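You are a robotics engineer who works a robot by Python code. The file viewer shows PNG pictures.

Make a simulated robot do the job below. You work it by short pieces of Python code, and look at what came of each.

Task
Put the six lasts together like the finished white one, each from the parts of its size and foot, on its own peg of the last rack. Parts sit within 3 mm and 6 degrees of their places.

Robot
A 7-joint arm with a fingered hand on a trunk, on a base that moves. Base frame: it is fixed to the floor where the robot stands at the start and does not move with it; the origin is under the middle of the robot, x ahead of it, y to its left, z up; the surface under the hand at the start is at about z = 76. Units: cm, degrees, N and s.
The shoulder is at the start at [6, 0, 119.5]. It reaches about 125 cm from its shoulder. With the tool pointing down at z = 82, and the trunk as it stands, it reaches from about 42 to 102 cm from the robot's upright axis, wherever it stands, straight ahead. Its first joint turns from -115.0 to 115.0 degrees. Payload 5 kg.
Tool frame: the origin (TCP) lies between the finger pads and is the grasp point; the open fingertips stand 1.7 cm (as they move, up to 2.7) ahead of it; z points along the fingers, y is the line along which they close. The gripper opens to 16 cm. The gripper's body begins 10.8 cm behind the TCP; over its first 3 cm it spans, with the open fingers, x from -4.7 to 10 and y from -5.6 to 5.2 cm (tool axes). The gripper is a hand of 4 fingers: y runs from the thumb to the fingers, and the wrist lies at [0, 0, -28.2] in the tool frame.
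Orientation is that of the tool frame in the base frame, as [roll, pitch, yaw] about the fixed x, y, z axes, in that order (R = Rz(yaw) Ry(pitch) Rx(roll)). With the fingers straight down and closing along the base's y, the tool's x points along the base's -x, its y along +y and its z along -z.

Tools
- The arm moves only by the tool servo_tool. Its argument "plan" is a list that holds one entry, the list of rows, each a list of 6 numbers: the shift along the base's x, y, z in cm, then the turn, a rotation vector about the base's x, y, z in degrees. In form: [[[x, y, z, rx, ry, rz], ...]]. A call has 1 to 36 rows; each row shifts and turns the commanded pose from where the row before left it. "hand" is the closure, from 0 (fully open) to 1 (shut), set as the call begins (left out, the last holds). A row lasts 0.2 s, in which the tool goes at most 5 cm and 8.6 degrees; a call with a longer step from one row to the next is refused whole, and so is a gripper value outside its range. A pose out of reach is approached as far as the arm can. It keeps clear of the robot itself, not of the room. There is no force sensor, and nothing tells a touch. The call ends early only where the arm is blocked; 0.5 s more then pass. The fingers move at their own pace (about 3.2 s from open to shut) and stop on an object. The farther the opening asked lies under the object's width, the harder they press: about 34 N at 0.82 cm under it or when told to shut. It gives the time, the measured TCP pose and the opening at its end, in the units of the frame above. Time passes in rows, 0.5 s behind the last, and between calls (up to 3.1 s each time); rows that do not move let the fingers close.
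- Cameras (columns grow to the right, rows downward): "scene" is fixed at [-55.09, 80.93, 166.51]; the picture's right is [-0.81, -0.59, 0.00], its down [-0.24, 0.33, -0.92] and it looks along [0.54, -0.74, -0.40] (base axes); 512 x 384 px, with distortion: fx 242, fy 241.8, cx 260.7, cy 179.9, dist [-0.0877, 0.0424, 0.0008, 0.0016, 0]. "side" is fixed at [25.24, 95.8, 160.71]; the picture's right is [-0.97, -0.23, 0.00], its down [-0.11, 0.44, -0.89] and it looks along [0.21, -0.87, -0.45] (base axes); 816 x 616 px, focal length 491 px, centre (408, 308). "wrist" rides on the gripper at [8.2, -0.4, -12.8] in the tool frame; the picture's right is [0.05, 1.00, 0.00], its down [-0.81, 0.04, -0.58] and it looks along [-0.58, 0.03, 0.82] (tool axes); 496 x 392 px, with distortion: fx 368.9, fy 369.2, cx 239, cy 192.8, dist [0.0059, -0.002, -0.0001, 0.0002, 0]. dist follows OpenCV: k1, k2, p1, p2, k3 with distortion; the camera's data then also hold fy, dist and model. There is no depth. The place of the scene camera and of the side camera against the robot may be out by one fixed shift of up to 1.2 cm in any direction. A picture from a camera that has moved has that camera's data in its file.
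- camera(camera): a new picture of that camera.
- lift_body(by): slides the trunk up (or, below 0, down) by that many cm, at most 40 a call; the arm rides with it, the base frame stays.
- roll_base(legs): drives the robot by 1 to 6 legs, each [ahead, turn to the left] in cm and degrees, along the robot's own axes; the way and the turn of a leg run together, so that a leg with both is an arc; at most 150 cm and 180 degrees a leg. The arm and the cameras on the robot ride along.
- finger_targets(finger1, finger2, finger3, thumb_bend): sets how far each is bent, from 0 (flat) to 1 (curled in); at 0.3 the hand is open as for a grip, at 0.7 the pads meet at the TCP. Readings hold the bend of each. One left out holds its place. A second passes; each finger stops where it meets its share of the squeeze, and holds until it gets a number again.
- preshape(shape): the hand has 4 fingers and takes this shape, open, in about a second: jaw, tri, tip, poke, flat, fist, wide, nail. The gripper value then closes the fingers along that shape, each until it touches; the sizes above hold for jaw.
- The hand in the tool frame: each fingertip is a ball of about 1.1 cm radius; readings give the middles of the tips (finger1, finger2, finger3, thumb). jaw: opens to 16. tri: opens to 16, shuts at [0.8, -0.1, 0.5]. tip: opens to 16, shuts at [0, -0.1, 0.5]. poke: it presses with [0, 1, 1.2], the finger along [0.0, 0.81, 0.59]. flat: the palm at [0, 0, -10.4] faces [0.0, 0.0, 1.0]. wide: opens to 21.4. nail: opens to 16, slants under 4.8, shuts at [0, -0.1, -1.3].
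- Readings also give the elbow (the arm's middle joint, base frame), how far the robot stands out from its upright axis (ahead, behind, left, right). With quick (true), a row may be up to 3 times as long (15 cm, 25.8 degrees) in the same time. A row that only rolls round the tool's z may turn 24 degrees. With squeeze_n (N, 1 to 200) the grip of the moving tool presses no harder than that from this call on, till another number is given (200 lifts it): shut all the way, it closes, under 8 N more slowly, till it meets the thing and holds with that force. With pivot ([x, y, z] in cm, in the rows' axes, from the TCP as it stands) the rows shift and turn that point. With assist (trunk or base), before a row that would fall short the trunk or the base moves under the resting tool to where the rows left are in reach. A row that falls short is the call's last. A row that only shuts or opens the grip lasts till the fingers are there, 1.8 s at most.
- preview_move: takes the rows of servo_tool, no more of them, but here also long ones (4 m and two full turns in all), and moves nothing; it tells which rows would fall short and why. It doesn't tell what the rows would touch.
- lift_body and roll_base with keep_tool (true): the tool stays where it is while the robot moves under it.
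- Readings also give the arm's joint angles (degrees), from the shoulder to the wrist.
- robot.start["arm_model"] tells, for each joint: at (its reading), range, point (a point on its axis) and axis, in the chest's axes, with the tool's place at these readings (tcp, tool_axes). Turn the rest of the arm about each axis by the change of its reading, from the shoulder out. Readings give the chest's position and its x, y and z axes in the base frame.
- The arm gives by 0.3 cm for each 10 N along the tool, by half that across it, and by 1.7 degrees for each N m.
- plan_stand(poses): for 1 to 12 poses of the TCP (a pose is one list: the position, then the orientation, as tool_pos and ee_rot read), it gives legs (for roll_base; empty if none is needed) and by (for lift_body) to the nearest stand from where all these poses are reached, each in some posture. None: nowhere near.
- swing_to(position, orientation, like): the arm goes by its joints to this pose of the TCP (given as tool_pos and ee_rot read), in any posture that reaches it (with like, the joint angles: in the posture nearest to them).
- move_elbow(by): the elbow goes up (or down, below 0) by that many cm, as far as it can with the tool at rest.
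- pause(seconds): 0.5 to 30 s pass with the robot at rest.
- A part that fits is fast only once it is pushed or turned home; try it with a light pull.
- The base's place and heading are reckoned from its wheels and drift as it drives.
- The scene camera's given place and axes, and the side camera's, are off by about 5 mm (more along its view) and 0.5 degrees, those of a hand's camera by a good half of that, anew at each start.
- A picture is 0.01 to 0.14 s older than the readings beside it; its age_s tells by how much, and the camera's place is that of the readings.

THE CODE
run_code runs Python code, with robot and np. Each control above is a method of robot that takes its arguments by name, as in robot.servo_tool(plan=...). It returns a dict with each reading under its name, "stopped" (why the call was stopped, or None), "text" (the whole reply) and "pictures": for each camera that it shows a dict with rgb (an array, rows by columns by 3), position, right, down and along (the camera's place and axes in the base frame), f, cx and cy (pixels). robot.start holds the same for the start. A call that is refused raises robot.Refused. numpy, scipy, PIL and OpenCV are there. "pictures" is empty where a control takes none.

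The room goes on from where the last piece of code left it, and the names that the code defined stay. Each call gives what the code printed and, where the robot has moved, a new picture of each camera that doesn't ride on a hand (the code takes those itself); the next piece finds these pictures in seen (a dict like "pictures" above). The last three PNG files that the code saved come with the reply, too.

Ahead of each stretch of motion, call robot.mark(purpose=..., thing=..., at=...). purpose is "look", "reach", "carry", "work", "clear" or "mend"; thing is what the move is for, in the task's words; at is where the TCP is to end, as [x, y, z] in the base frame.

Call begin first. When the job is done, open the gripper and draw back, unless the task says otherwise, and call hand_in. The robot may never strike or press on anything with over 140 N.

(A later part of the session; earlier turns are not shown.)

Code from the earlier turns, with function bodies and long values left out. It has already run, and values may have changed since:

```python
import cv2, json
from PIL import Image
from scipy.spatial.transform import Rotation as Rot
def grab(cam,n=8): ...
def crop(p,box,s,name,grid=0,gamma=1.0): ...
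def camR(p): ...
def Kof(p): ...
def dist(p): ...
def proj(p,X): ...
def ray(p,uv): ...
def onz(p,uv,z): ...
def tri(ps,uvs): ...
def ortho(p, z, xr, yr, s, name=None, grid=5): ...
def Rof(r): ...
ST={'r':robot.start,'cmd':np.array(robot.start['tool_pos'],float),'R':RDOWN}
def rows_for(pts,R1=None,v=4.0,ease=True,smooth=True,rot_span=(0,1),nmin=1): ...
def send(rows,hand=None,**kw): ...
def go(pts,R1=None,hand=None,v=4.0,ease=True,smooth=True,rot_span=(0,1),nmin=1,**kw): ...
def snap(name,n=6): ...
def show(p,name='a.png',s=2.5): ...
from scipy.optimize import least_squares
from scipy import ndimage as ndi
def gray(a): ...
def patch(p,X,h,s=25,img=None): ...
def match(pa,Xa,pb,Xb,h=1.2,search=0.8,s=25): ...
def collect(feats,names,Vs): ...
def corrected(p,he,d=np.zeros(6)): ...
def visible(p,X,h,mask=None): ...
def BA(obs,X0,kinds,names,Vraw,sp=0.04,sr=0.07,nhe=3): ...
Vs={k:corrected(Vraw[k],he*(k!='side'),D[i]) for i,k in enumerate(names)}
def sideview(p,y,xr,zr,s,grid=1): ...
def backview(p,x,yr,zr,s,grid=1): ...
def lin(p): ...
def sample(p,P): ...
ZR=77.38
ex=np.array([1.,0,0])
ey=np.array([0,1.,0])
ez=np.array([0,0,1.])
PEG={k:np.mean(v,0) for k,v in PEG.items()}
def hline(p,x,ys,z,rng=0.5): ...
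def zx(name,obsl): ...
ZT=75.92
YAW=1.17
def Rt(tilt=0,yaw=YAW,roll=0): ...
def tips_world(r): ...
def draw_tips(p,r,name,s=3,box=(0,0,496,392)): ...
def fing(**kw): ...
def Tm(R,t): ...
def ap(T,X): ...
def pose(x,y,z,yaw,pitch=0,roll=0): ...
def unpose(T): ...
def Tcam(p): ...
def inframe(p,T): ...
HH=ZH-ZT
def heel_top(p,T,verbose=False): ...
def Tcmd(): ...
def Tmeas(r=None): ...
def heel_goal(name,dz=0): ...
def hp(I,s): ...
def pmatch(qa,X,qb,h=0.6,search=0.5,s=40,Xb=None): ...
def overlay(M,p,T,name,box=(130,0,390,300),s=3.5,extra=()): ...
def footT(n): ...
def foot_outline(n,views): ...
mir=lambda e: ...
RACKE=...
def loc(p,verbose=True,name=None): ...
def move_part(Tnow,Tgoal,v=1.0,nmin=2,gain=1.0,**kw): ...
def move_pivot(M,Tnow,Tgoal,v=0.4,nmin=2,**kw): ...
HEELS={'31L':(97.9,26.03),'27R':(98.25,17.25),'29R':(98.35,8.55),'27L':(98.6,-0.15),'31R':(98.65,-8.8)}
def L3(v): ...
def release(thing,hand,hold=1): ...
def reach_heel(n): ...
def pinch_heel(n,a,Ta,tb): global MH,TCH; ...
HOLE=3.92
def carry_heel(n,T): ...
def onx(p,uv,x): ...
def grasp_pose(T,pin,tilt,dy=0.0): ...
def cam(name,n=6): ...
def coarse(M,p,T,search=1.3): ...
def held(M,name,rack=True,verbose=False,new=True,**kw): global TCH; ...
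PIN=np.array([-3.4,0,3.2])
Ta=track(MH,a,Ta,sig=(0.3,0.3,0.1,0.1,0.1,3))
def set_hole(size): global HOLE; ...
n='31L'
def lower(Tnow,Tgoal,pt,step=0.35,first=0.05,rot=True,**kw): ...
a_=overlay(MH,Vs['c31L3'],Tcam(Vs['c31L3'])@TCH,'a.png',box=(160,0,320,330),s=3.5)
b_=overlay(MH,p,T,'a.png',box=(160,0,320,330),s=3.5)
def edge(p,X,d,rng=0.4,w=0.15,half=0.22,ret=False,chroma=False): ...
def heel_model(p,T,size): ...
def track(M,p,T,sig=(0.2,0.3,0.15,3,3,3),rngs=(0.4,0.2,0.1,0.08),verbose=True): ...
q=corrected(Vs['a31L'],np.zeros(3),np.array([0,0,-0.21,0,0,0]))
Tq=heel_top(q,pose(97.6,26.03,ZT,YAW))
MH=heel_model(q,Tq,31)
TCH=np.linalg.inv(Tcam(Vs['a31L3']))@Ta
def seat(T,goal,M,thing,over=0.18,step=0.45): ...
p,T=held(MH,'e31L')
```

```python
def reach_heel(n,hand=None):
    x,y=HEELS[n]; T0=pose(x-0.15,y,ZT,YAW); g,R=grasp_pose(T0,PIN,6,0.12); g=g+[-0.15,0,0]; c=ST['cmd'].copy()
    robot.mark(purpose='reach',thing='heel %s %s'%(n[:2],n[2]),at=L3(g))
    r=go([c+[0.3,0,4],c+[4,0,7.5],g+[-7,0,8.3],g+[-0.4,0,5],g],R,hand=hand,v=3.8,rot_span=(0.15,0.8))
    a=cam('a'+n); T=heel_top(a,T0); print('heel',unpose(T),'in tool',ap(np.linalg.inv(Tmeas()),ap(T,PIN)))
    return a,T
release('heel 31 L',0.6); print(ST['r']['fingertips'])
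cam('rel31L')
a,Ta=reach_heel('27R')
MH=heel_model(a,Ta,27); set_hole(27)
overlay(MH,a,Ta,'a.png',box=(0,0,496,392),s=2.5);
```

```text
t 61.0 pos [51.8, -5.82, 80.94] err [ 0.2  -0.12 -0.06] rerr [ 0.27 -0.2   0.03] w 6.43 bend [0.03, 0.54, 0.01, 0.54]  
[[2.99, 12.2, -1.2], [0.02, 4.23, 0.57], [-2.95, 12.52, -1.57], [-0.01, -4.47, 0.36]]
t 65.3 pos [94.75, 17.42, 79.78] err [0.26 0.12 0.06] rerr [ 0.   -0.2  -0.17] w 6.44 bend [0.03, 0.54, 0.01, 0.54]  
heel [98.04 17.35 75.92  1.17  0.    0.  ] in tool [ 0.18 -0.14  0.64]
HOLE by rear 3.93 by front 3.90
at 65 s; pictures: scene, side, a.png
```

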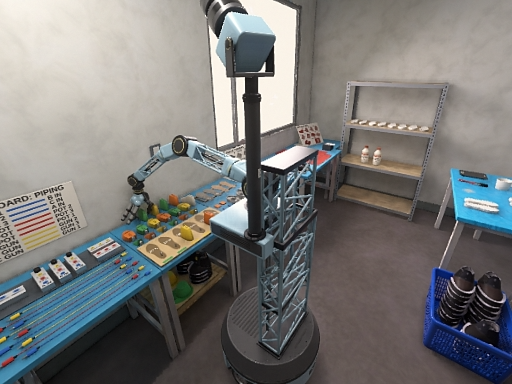

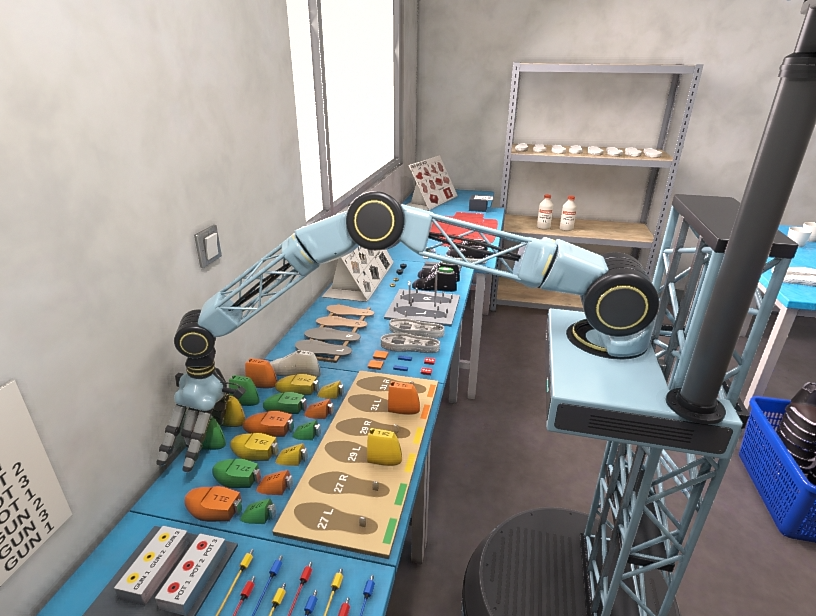

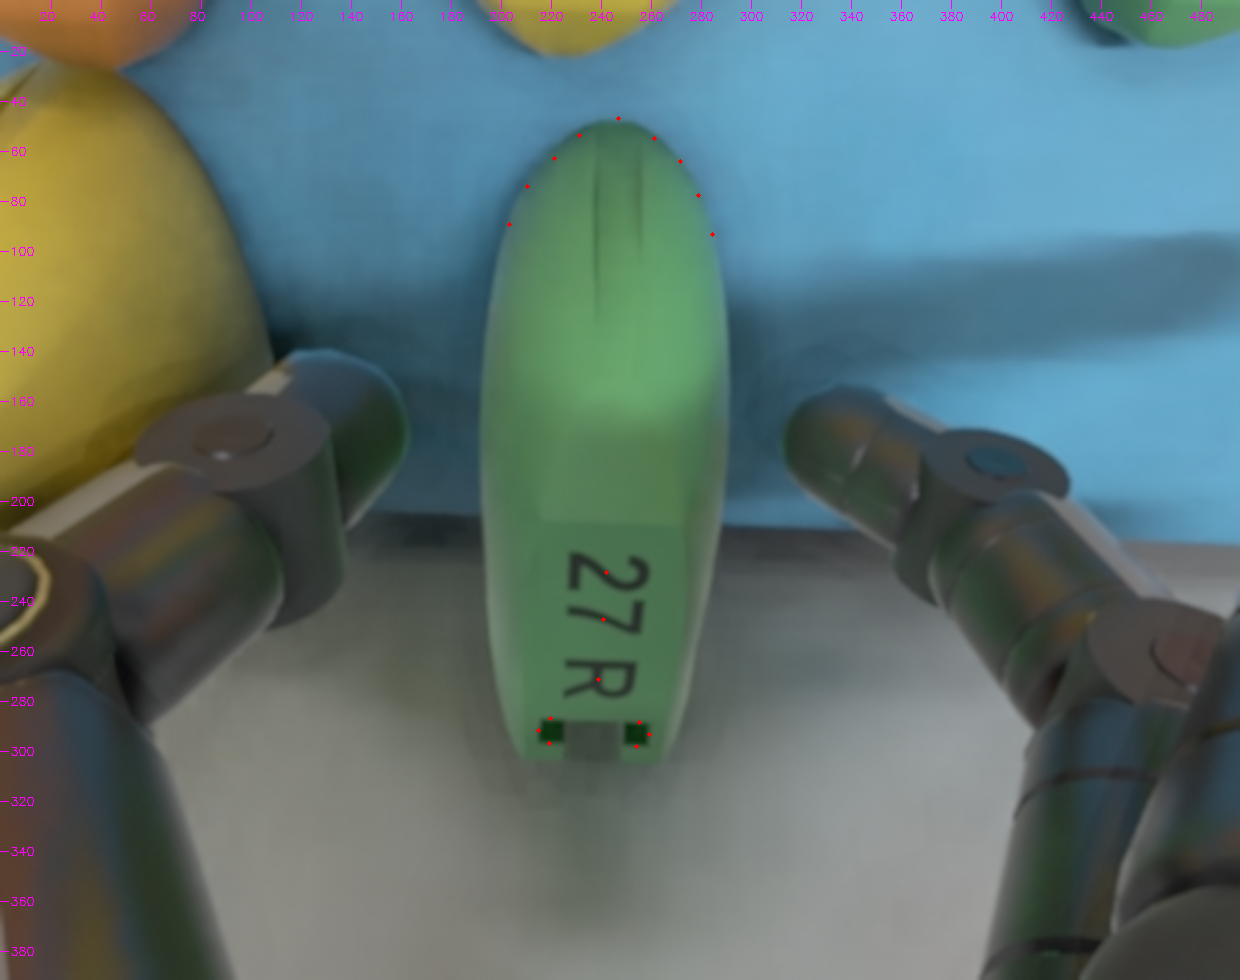

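```python
def pinch(M,a,Ta,name,**kw):
    global TCH
    TCH=np.linalg.inv(Tcam(a))@Ta
    r=send([[0]*6],hand=1.0,**kw); print(r['fingertips'])
    return held(M,name,rack=False)
def carry_heel(n,T,dz=2.6):
    G=heel_goal(n,dz)@np.linalg.inv(T)@Tcmd(); c=ST['cmd'].copy(); g=G[:3,3]
    robot.mark(purpose='carry',thing='heel %s %s'%(n[:2],n[2]),at=L3(g-[0,0,dz]))
    r=go([c+[0,0,3.5],c+[-3,0,7.2],g+[12,0,2.7],g+[1.5,0,1.8],g],Rot.from_matrix(G[:3,:3]),v=3.6,rot_span=(0.15,0.8))
    print(r['fingertips'])
    p,T=held(MH,'c'+n); print('fit',MH['fit'],'hole-peg',ap(T,[-HOLE,0,0])-PEG[n]); return p,T
n='27R'
p,T=pinch(MH,a,Ta,'b'+n)
assert 3.0<ST['r']['grip_width']<4.3
p,T=carry_heel(n,T)
overlay(MH,p,T,'a.png',box=(0,0,496,392),s=2.5);
```

```text
t 68.2 pos [94.78, 17.32, 79.81] err [0.29 0.02 0.09] rerr [ 0.01 -0.3  -0.17] w 3.66 bend [0.25, 0.61, 0.24, 0.62]  
[[3.04, 9.63, 0.36], [-0.04, 2.74, 0.5], [-2.99, 9.75, 0.3], [0.04, -2.78, 0.39]]
part [97.92 17.25 76.15  1.23 -0.09 -0.25] in-hand change [-0.03  0.    0.12] [ 0.09 -0.12 -0.39]
t 72.7 pos [51.44, 22.42, 83.5] err [ 0.22 -0.25 -0.06] rerr [-0.15  0.    0.  ] w 3.66 bend [0.27, 0.61, 0.26, 0.62]  
[[2.93, 9.45, 0.36], [-0.04, 2.74, 0.5], [-3.02, 9.64, 0.35], [0.04, -2.78, 0.39]]
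loc 33 [-0.04 -0.05  0.13  0.04  0.   -0.06] rms px 0.13
part [54.4  22.64 79.87  1.37  0.54 -0.2 ] in-hand change [-0.08 -0.    0.05] [ 0.09  0.24 -0.03]
fit (3, 0.2830175329477736) hole-peg [-0.24 -0.01  0.35]
at 73 s; pictures: scene, side, a.png
```

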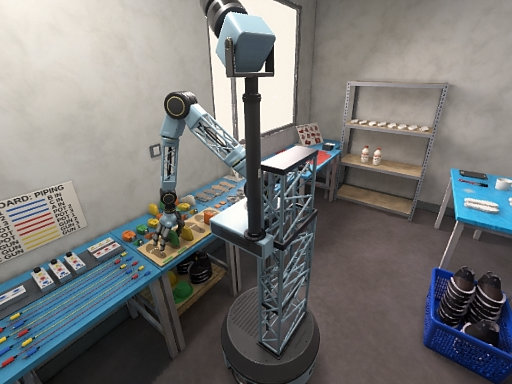

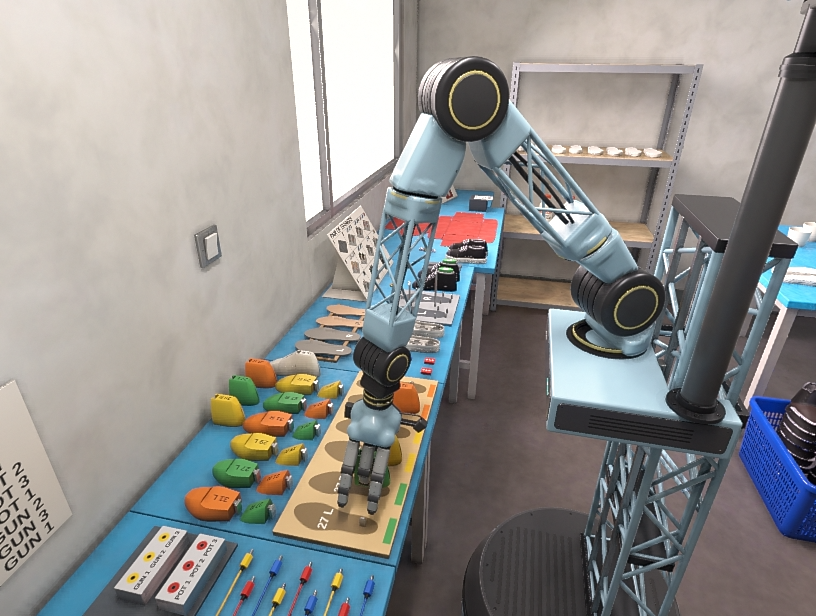

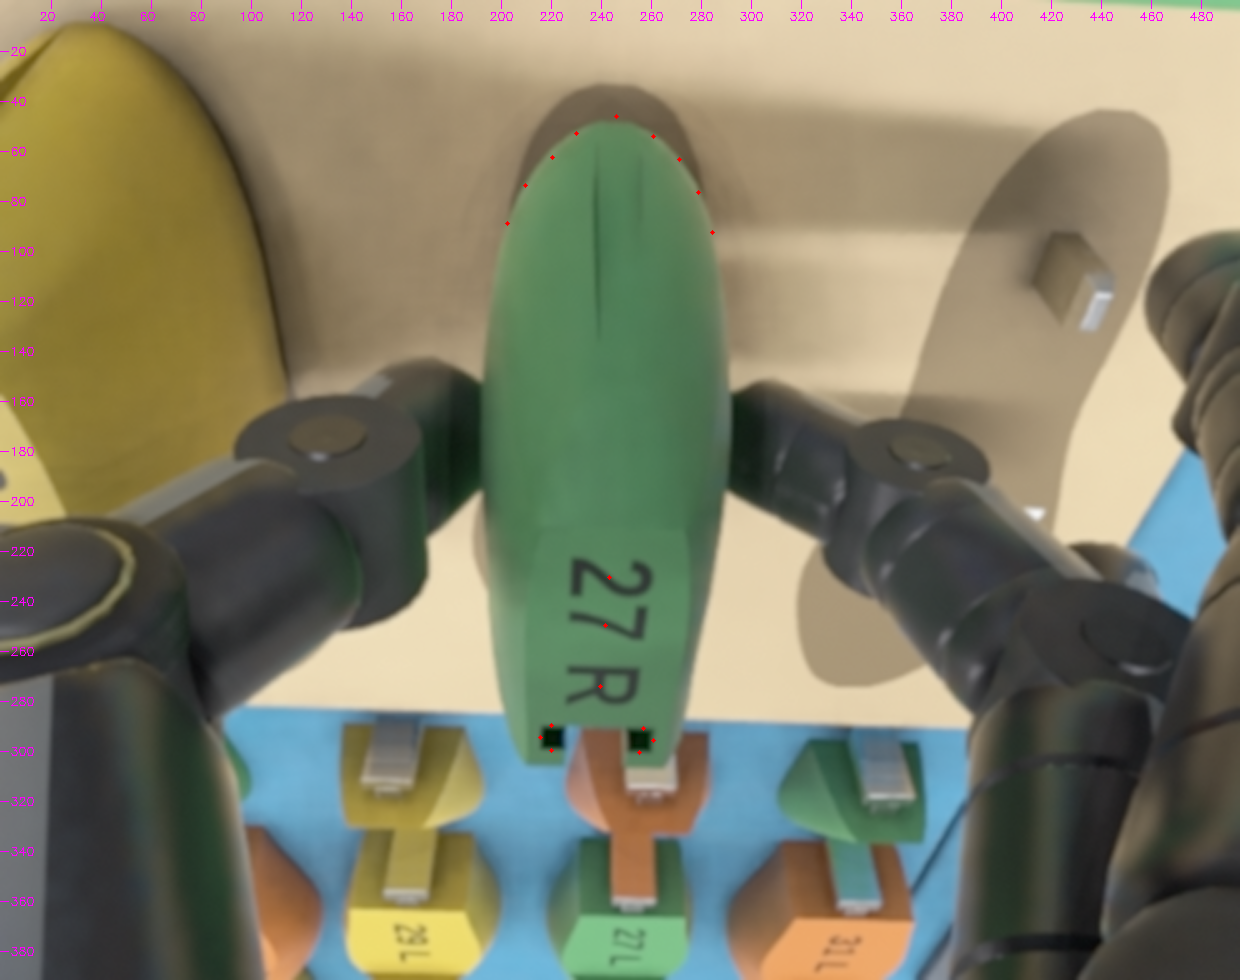

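```python
r=lower(T,heel_goal(n,1.3)@pose(-0.05,0,0,0),PIN)
p,T=held(MH,'d'+n); print(MH['fit'],'hole-peg',ap(T,[-HOLE,0,0])-PEG[n])
```

```text
shift [ 0.16 -0.01 -1.22] turn [ 0.22 -0.53 -0.2 ]
t 74.1 pos [51.47, 22.52, 82.35] err [ 0.09 -0.14  0.01] rerr [ 0.24 -0.05  0.27] w 3.66 bend [0.27, 0.61, 0.26, 0.62]  
loc 28 [-0.01  0.1   0.11  0.06 -0.01  0.02] rms px 0.08
part [54.58 22.62 78.73  1.33 -0.06  0.37] in-hand change [ 0.01  0.   -0.01] [0.01 0.08 0.06]
(3, 0.3351971138847488) hole-peg [-0.06 -0.03 -0.83]
at 74 s; pictures: scene, side
```

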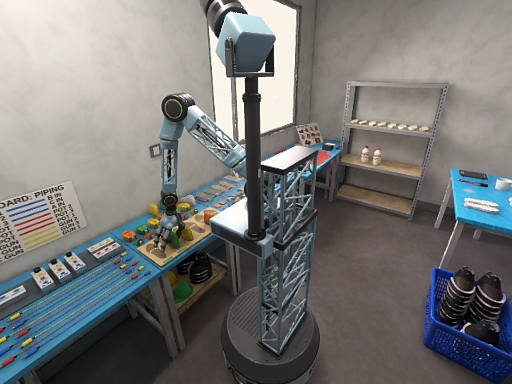

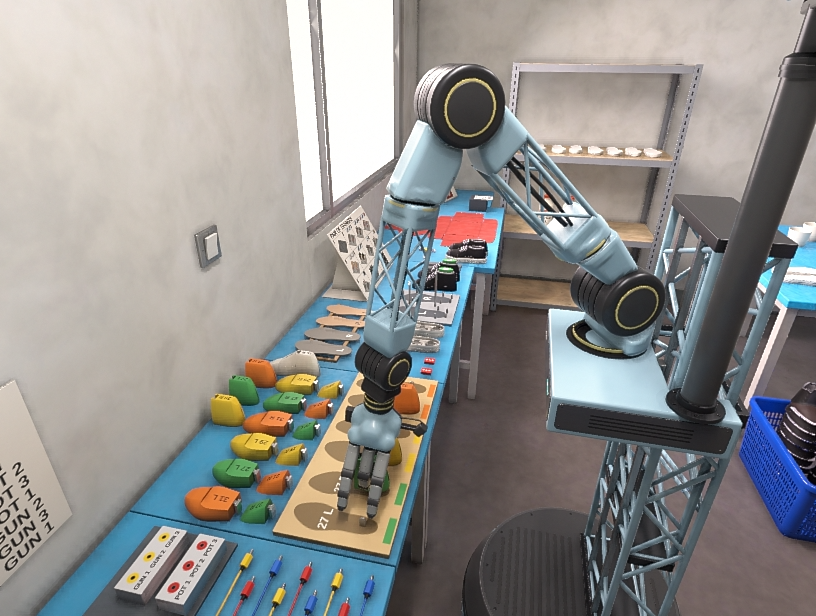

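```python
r=seat(T,heel_goal(n,0)@pose(-0.05,0,0,0),MH,'heel 27 R')
p,T=held(MH,'e'+n); print(MH['fit'],'hole-peg',ap(T,[-HOLE,0,0])-PEG[n])
assert abs(T[2,3]-ZR)<0.22
release('heel 27 R',0.6); cam('rel'+n)
n='29R'
a,Ta=reach_heel(n)
MH=heel_model(a,Ta,29); set_hole(29)
overlay(MH,a,Ta,'a.png',box=(0,0,496,392),s=2.5);
```

```text
shift [ 0.02  0.04 -1.52] turn [0. 0. 0.]
t 75.0 pos [51.55, 22.47, 80.98] err [ 0.15 -0.23  0.16] rerr [ 0.24 -0.05  0.27] w 3.67 bend [0.27, 0.61, 0.26, 0.62]  
loc 26 [-0.03 -0.01 -0.06  0.    0.1  -0.02] rms px 0.09
part [54.75 22.59 77.39  1.25  0.15  0.02] in-hand change [0.04 0.01 0.01] [-0.14  0.09 -0.37]
(3, 0.2754544027243047) hole-peg [ 0.1  -0.05 -2.15]
t 76.7 pos [51.66, 22.49, 80.7] err [ 0.26 -0.21 -0.12] rerr [ 0.24 -0.05  0.27] w 6.41 bend [0.02, 0.54, 0.02, 0.54]  
t 80.8 pos [94.58, 8.27, 79.55] err [-0.01 -0.33 -0.17] rerr [-0.   -0.    0.13] w 6.41 bend [0.01, 0.54, 0.02, 0.54]  
heel [98.29  8.52 75.92  1.17  0.    0.  ] in tool [-0.27  0.17  0.46]
HOLE by rear 4.09 by front 3.79
at 81 s; pictures: scene, side, a.png
```

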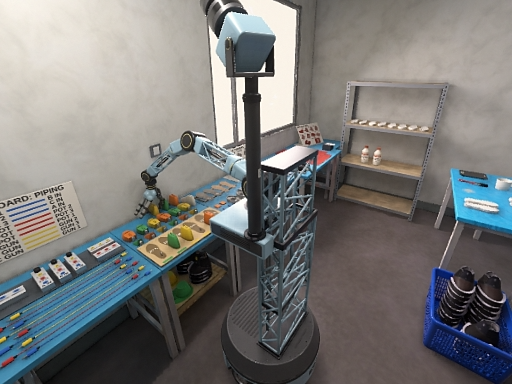

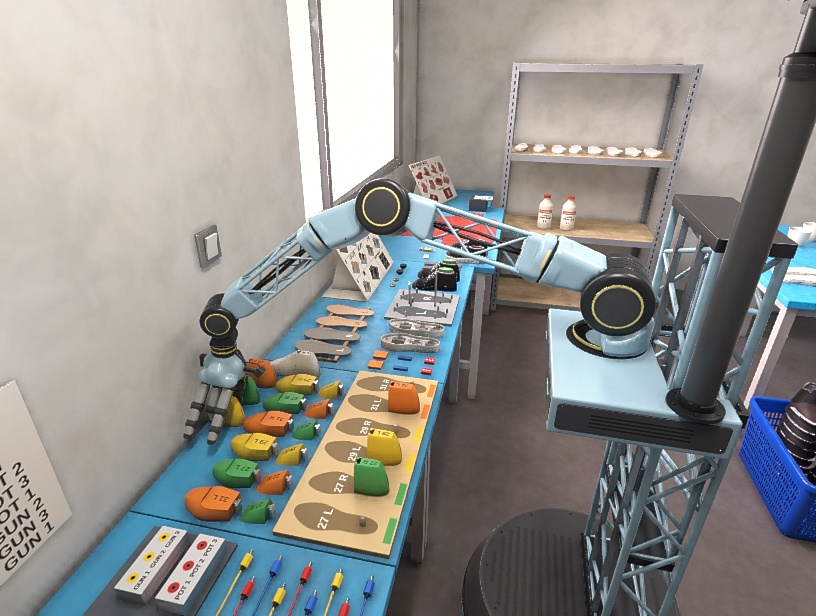

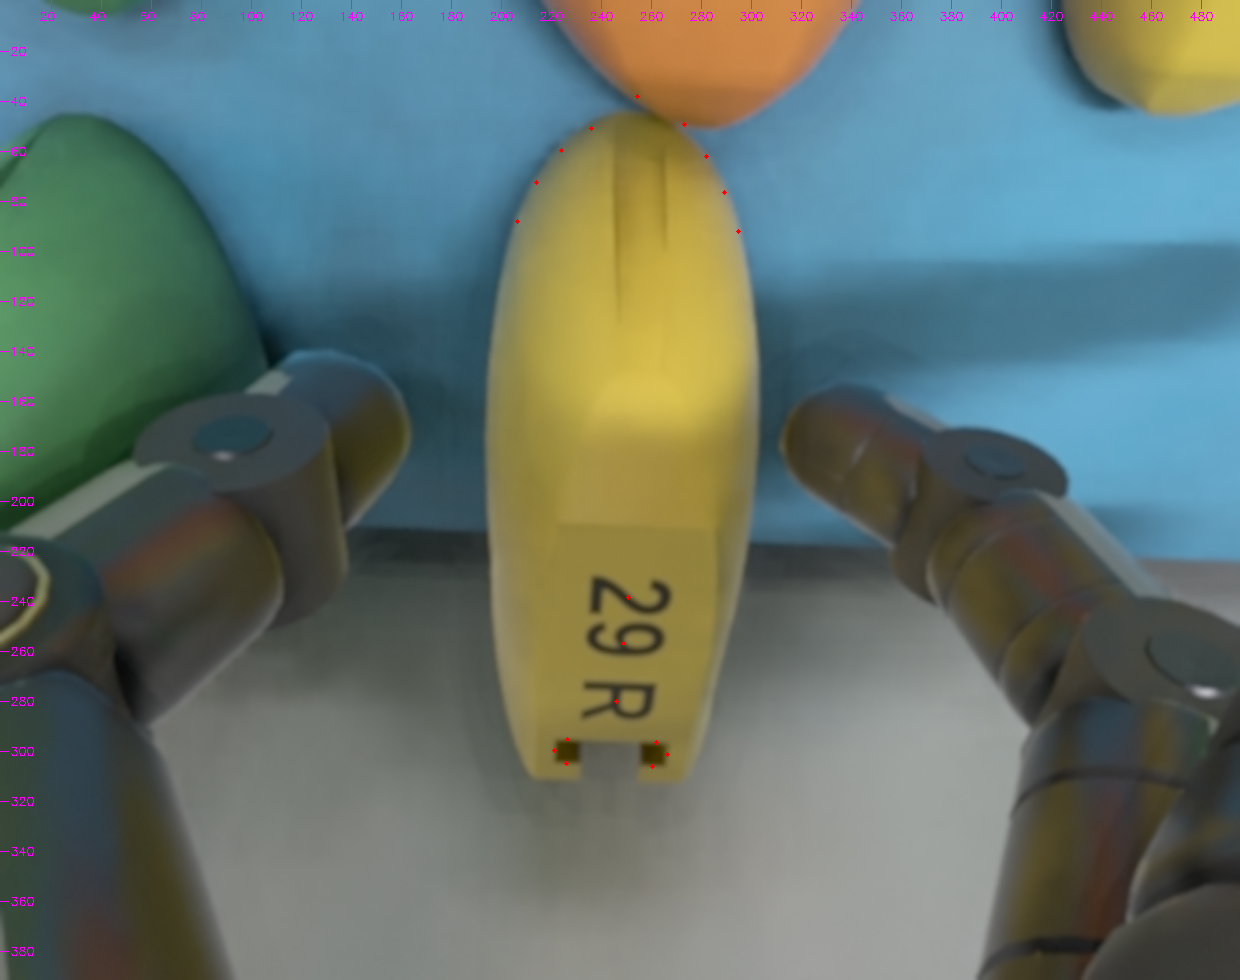

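```python
def fix_rear(M,good):
    E=M['edges']; g=E[6+good]; o=6+8-good
    E[o]=(g[0]*[1,-1,1],)+E[o][1:]; E[10]=(np.array([g[0][0]-0.16,0,0.8]),)+E[10][1:]
fix_rear(MH,3); set_hole(29)
p,T=pinch(MH,a,Ta,'b'+n)
fing(finger1=0.54,finger3=0.54)
p,T=held(MH,'b2'+n,rack=False)
overlay(MH,p,T,'a.png',box=(0,0,496,392),s=2.5);
```

```text
HOLE by rear 3.73 by front 3.79
t 83.4 pos [94.73, 8.29, 79.59] err [ 0.14 -0.31 -0.13] rerr [ 0.   -0.2   0.13] w 3.91 bend [0.25, 0.6, 0.24, 0.61]  
[[3.01, 9.67, 0.42], [0.0, 3.03, 0.55], [-2.99, 9.8, 0.3], [-0.01, -2.91, 0.25]]
part [98.3   8.39 76.04  0.93 -0.1   0.17] in-hand change [-0.06 -0.18  0.12] [-0.24 -0.06  0.14]
t 84.4 pos [94.72, 8.29, 79.59] rot [-180.0, 6.2, -178.7] w 8.62 bend [0.41, 0.6, 0.4, 0.61] tips [[2.98, 6.68, 1.16], [0.0, 3.03, 0.55], [-2.96, 6.92, 1.18], [-0.01, -2.91, 0.25]] 
part [98.29  8.38 76.04  0.92 -0.09  0.16] in-hand change [-0.01 -0.    0.  ] [-0.    0.02 -0.01]
at 84 s; pictures: scene, side, a.png
```

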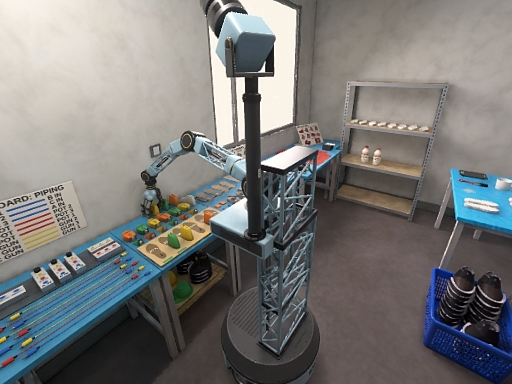

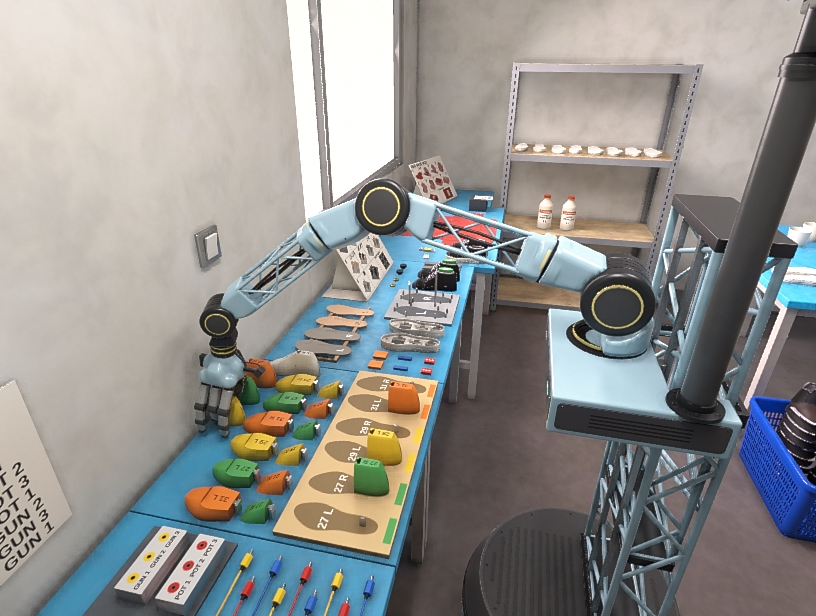

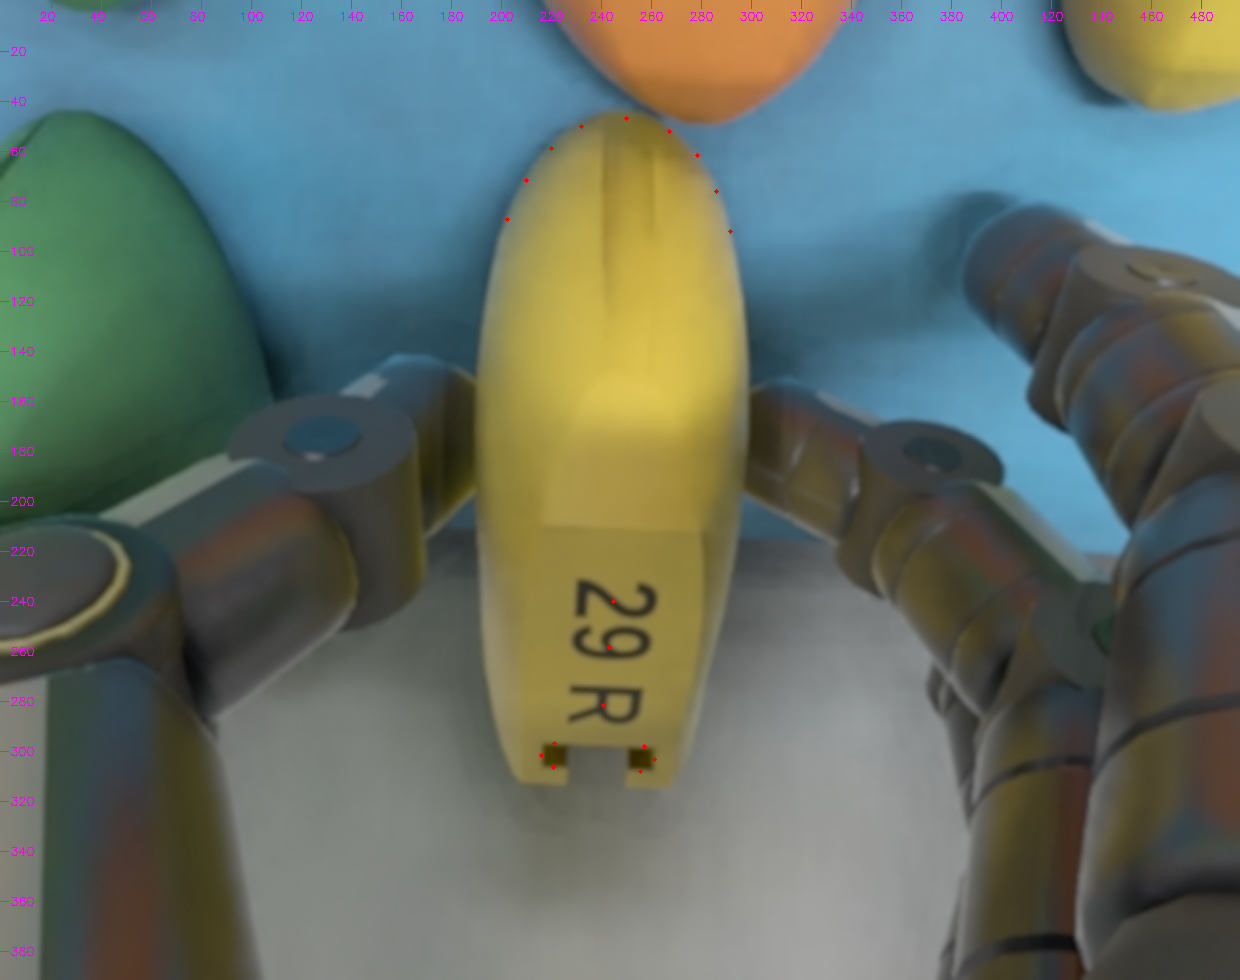

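```python
HOLE=3.78
G=heel_goal(n,2.6)@np.linalg.inv(T)@Tcmd(); c=ST['cmd'].copy(); g=G[:3,3]
robot.mark(purpose='carry',thing='heel 29 R',at=L3(g-[0,0,2.6]))
r=go([c+[0.1,0,3.5],c+[-3,0,7.2],g+[12,0,2.9],g+[5,0,2.6]],Rot.from_matrix(G[:3,:3]),v=3.6,rot_span=(0.15,0.8)); print(r['fingertips'])
p,T=held(MH,'c0'+n); print('fit',MH['fit'],'hole-peg',ap(T,[-HOLE,0,0])-PEG[n])
overlay(MH,p,T,'a.png',box=(0,0,496,392),s=2.5);
```

```text
t 88.7 pos [55.98, 3.6, 86.25] err [-0.21 -0.24 -0.01] rerr [-0.04 -0.09  0.26] w 8.42 bend [0.42, 0.6, 0.41, 0.61]  
[[2.95, 6.48, 1.19], [0.0, 3.03, 0.55], [-3.03, 6.69, 1.13], [-0.01, -2.91, 0.25]]
loc 23 [-0.04  0.09 -0.08  0.    0.06 -0.02] rms px 0.13
part [59.53  3.77 82.83  1.42  0.28 -0.25] in-hand change [-0.06 -0.01  0.04] [ 0.05  0.19 -0.08]
fit (3, 0.3559268181591448) hole-peg [4.63 0.12 3.3 ]
at 89 s; pictures: scene, side, a.png
```

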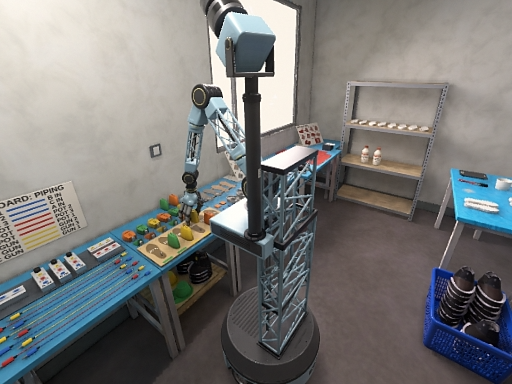

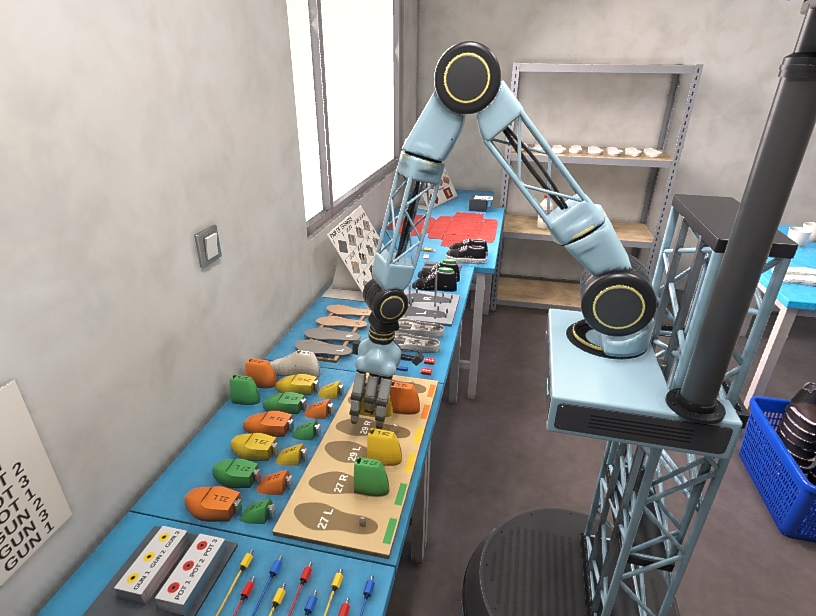

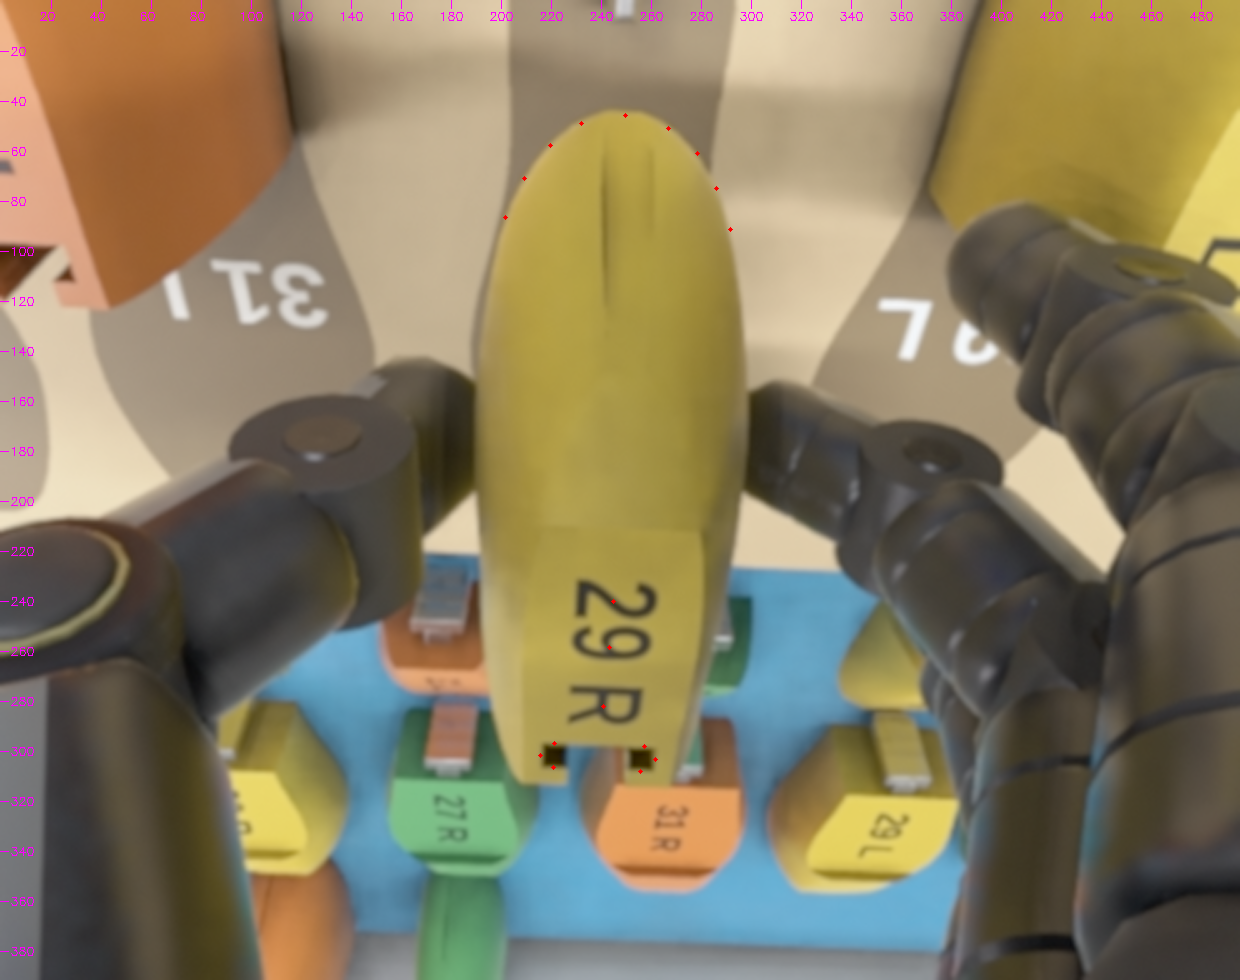

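```python
r=fing(finger1=0.62,finger3=0.62); print(r['text'])
p,T=held(MH,'c1'+n); print('fit',MH['fit'])
overlay(MH,p,T,'a.png',box=(0,0,496,392),s=2.5);
```

```text
t 89.6 pos [55.98, 3.6, 86.26] rot [-179.8, 6.0, -178.3] w 5.85 bend [0.55, 0.6, 0.54, 0.61] tips [[3.03, 3.68, 1.21], [0.0, 3.03, 0.55], [-2.98, 3.91, 1.19], [-0.01, -2.91, 0.25]] 
t: 89.6
tool_pos: [55.98, 3.6, 86.26]
ee_rot: [-179.8, 6.0, -178.3]
grip_width: 5.85
shape: fingers
bend: [0.55, 0.6, 0.54, 0.61]
fingertips: [[3.03, 3.68, 1.21], [0.0, 3.03, 0.55], [-2.98, 3.91, 1.19], [-0.01, -2.91, 0.25]]
joint angles: [3.0, 35.1, 8.5, 131.3, -34.3, 9.4, -54.4]
elbow: [38.33, -1.05, 157.88]
trunk travel left (down, up): [-55.0, 44.0]
robot x, y, heading: [0.04, 0.22, 0.2]
stands out: [60.3, 31.0, 35.0, 35.0]
chest position: [0.04, 0.04, 119.44]
chest axes: [[1.0, 0.0, -0.0001], [0.0, 1.0, -0.0001], [0.0001, 0.0001, 1.0]]
loc 18 [-0.04  0.08 -0.07  0.02  0.06 -0.01] rms px 0.11
part [59.53  3.77 82.85  1.42  0.27 -0.22] in-hand change [-0.  0.  0.] [-0.01  0.    0.  ]
fit (3, 0.3866746430561347)
at 90 s; pictures: scene, side, a.png
```

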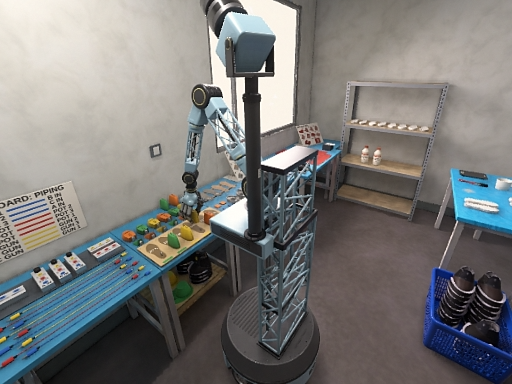

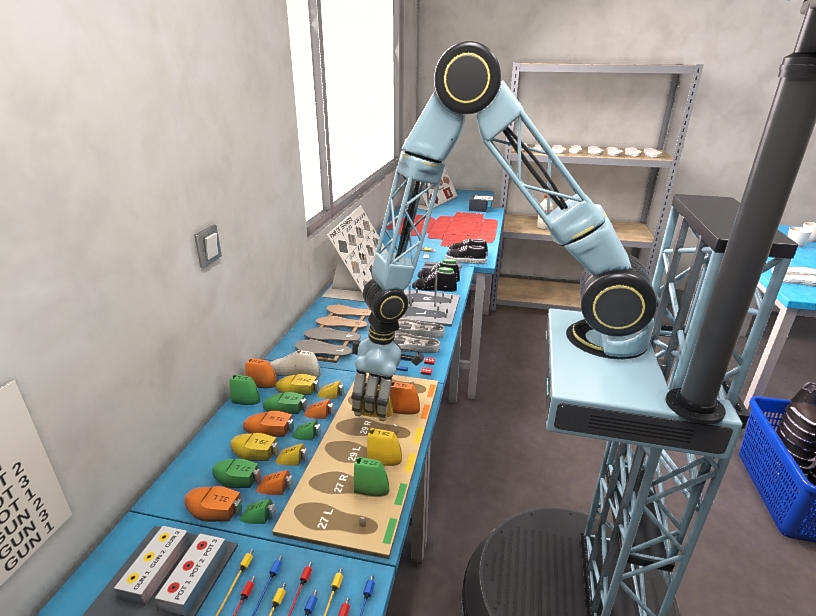

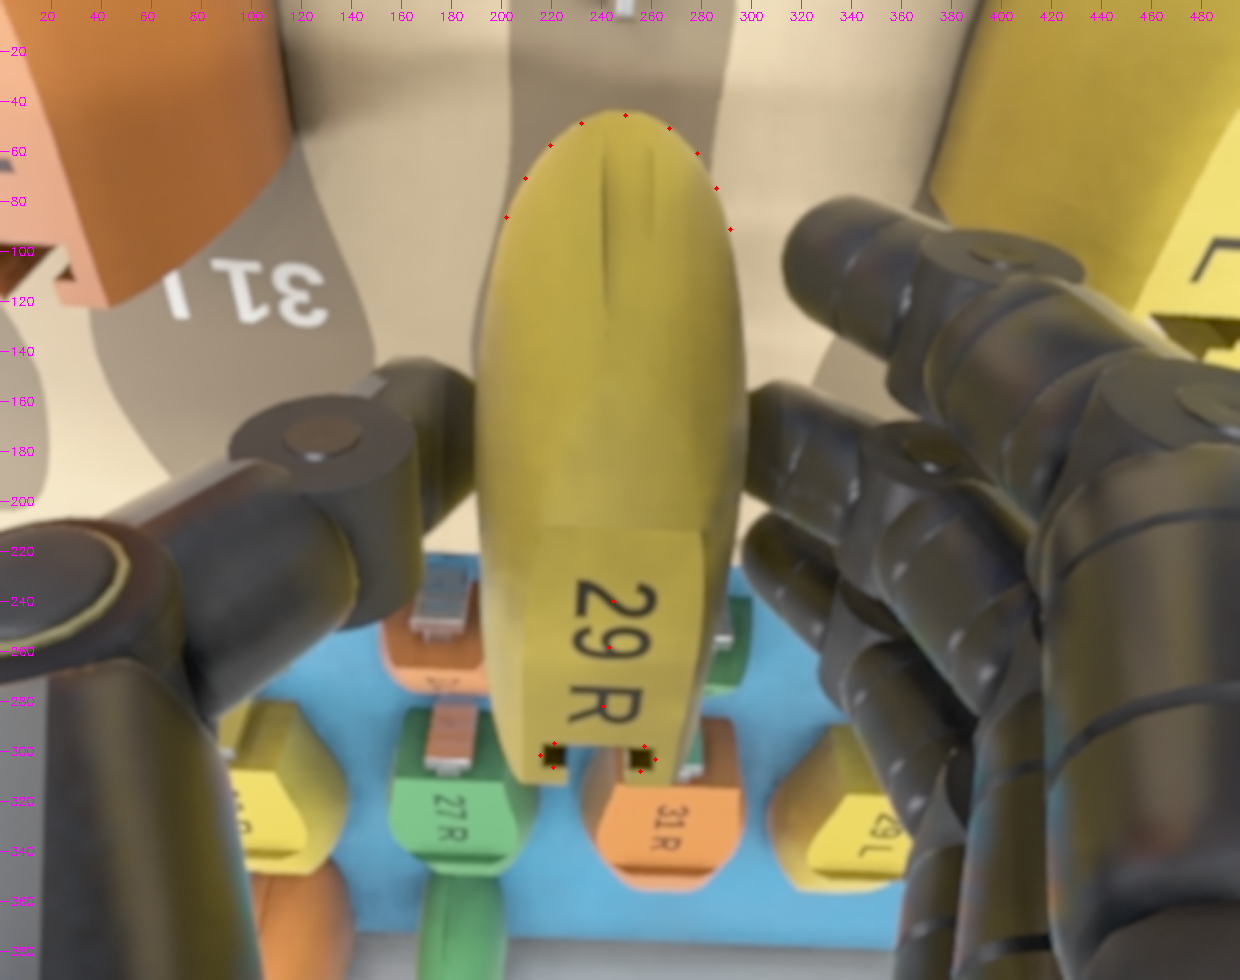

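```python
G=heel_goal(n,2.55)@np.linalg.inv(T)@Tcmd(); g=G[:3,3]
r=go([g+[0.5,0,1.2],g],Rot.from_matrix(G[:3,:3]),v=1.6); print(r['fingertips'])
p,T=held(MH,'c'+n); print('fit',MH['fit'],'hole-peg',ap(T,[-HOLE,0,0])-PEG[n], 'rear',edge(inframe(p,T),[-7.75,0,0.8],-ex,0.2,0.1,0.13,chroma=True))
overlay(MH,p,T,'a.png',box=(0,0,496,392),s=2.5);
```

```text
t 91.5 pos [51.65, 3.48, 83.15] err [ 0.11 -0.23 -0.18] rerr [-0.26  0.07  0.01] w 5.69 bend [0.56, 0.6, 0.56, 0.61]  
[[2.97, 3.46, 1.09], [0.0, 3.03, 0.55], [-3.02, 3.68, 1.19], [-0.01, -2.91, 0.25]]
loc: few 5
part [54.92  3.63 79.7   0.82  0.24 -0.33] in-hand change [ 0.03 -0.02 -0.02] [-0.01 -0.1  -0.22]
fit (3, 0.438400628190573) hole-peg [0.03 0.02 0.17] rear [-7.75  0.    0.8 ]
at 91 s; pictures: scene, side, a.png
```

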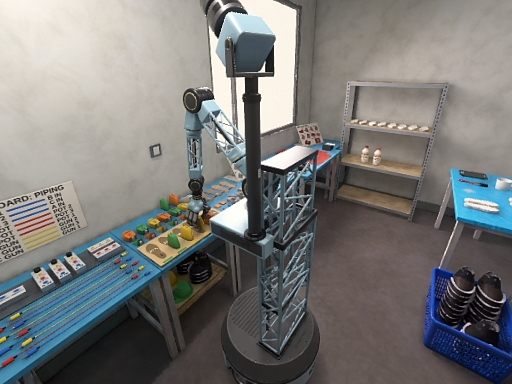

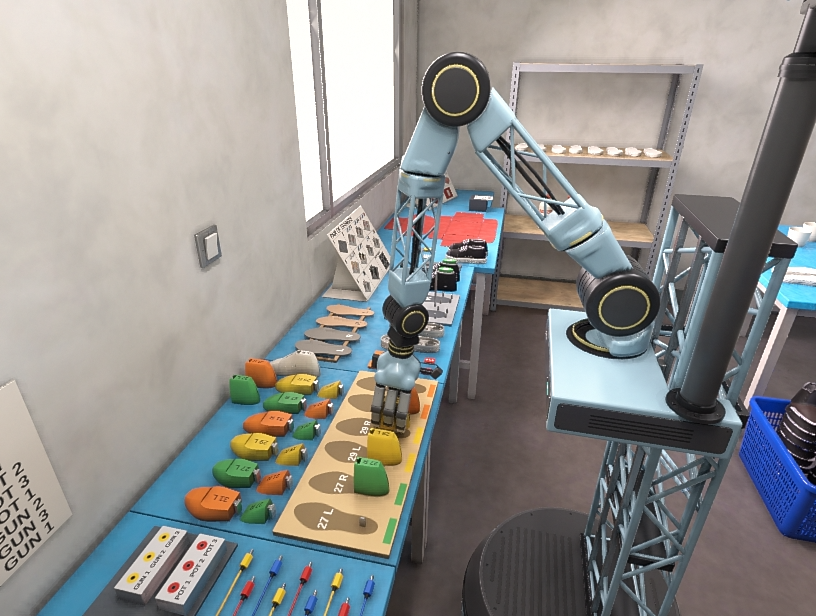

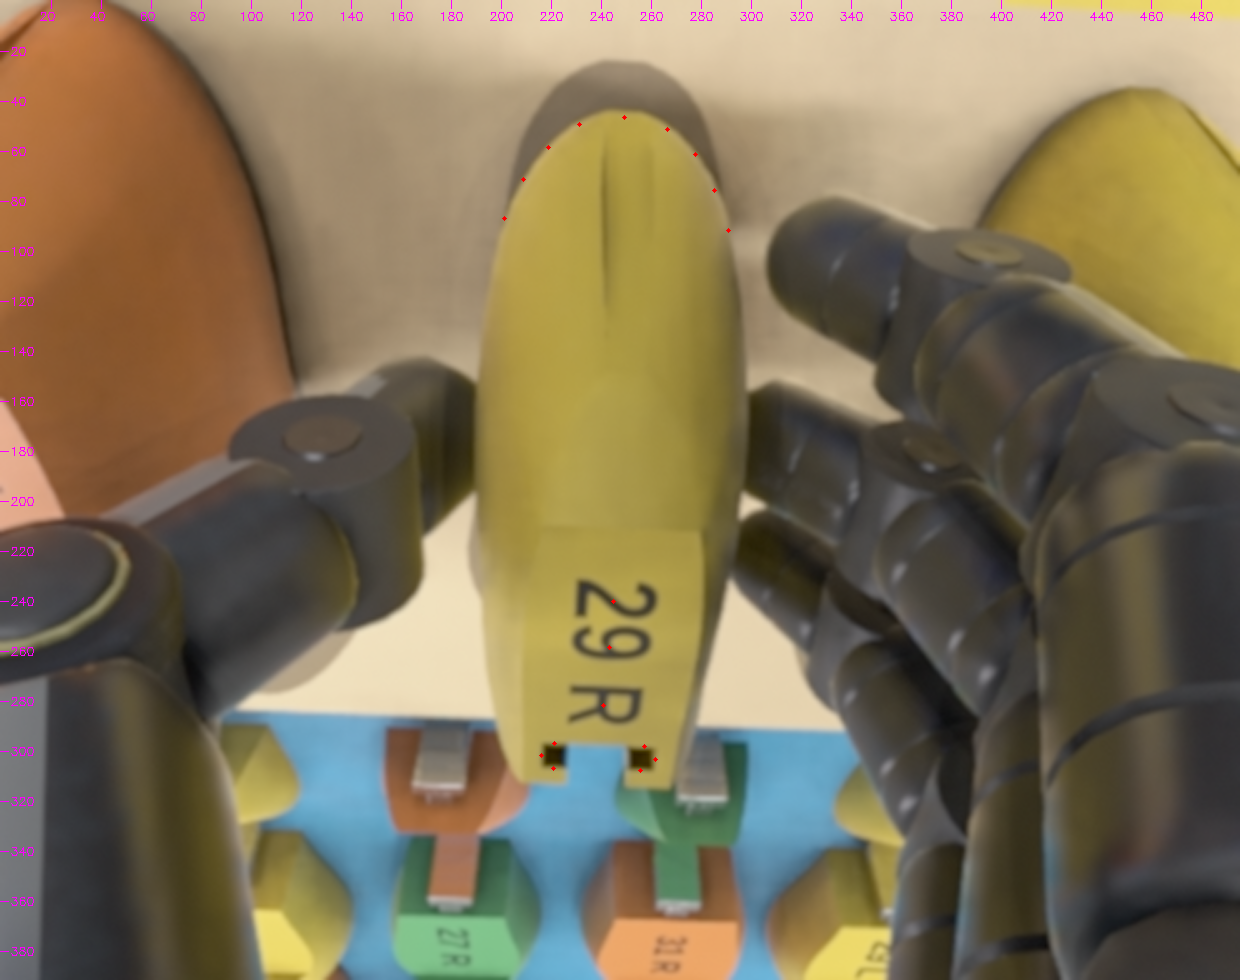

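```python
def loc(p,verbose=True,name=None,extra=None):
    x=np.zeros(6); lin(p)
    nrm=lambda c:c/c.sum()
    tan=lambda c: c[0]>1.08*c[1] and c[1]>1.15*c[2] and c[2]>0.27*c[0]
    for rg in (0.25,0.1):
        q=corrected(p,np.zeros(3),x); O=[]
        for X,d,n in RACKE:
            uv=proj(q,np.array([X+0.45*d,X-0.45*d]))
            if uv.min()<2 or uv[:,0].max()>493 or uv[:,1].max()>389: continue
            e=edge(q,X,d,rg,0.05,0.18); c=sample(q,np.array([e+0.25*d,e-0.25*d,e+0.4*d,e-0.4*d]))
            o,i=c[0],c[1]
            if n=='edge': good=tan(o) and i[2]>1.5*i[0] and tan(c[2]) and c[3][2]>1.5*c[3][0]
            else: good=all(tan(k) for k in c) and 1.7<o[0]/i[0]<3.6 and 1.7<c[2][0]/c[3][0]<4.2 and np.abs(nrm(o)-nrm(c[3])).max()<0.07
            if not good: continue
            u=proj(q,e); tg=proj(q,e+0.05*np.cross(d,ez))-u; nn=np.array([-tg[1],tg[0]]); O.append((X,u,nn/np.linalg.norm(nn)))
        if len(O)<5: print('loc: few',len(O)); return p
        XX,UU,NN=[np.array([o[k] for o in O]) for k in range(3)]
        s=least_squares(lambda x:np.r_[((proj(corrected(p,np.zeros(3),x),XX)-UU)*NN).sum(1)/0.35,x[:3]/0.08,x[3:]/0.12],x,loss='soft_l1'); x=s.x
    if verbose: print('loc',len(O),x,'rms px %.2f'%(np.sqrt(np.mean(s.fun[:-6]**2))*0.35))
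    q=corrected(p,np.zeros(3),x)
    if name:
        im=crop(q,(0,0,496,392),2.5,name)
        for u in proj(q,XX): cv2.circle(im,(int((u[0]+.5)*2.5),int((u[1]+.5)*2.5)),2,(255,0,0),-1)
        Image.fromarray(im).save(name)
    return q
Vs['c'+n]=loc(Vs['c'+n],name='a.png')
p,T=held(MH,'c'+n,new=False); print('fit',MH['fit'],'hole-peg',ap(T,[-HOLE,0,0])-PEG[n])
```

```text
loc 10 [ 0.09 -0.04  0.03 -0.   -0.08 -0.02] rms px 0.12
part [55.03  3.58 79.75  0.8   0.16 -0.33] in-hand change [-0.  0.  0.] [0. 0. 0.]
fit (3, 0.4386983652839976) hole-peg [ 0.14 -0.03  0.21]
at 91 s; pictures: a.png
```

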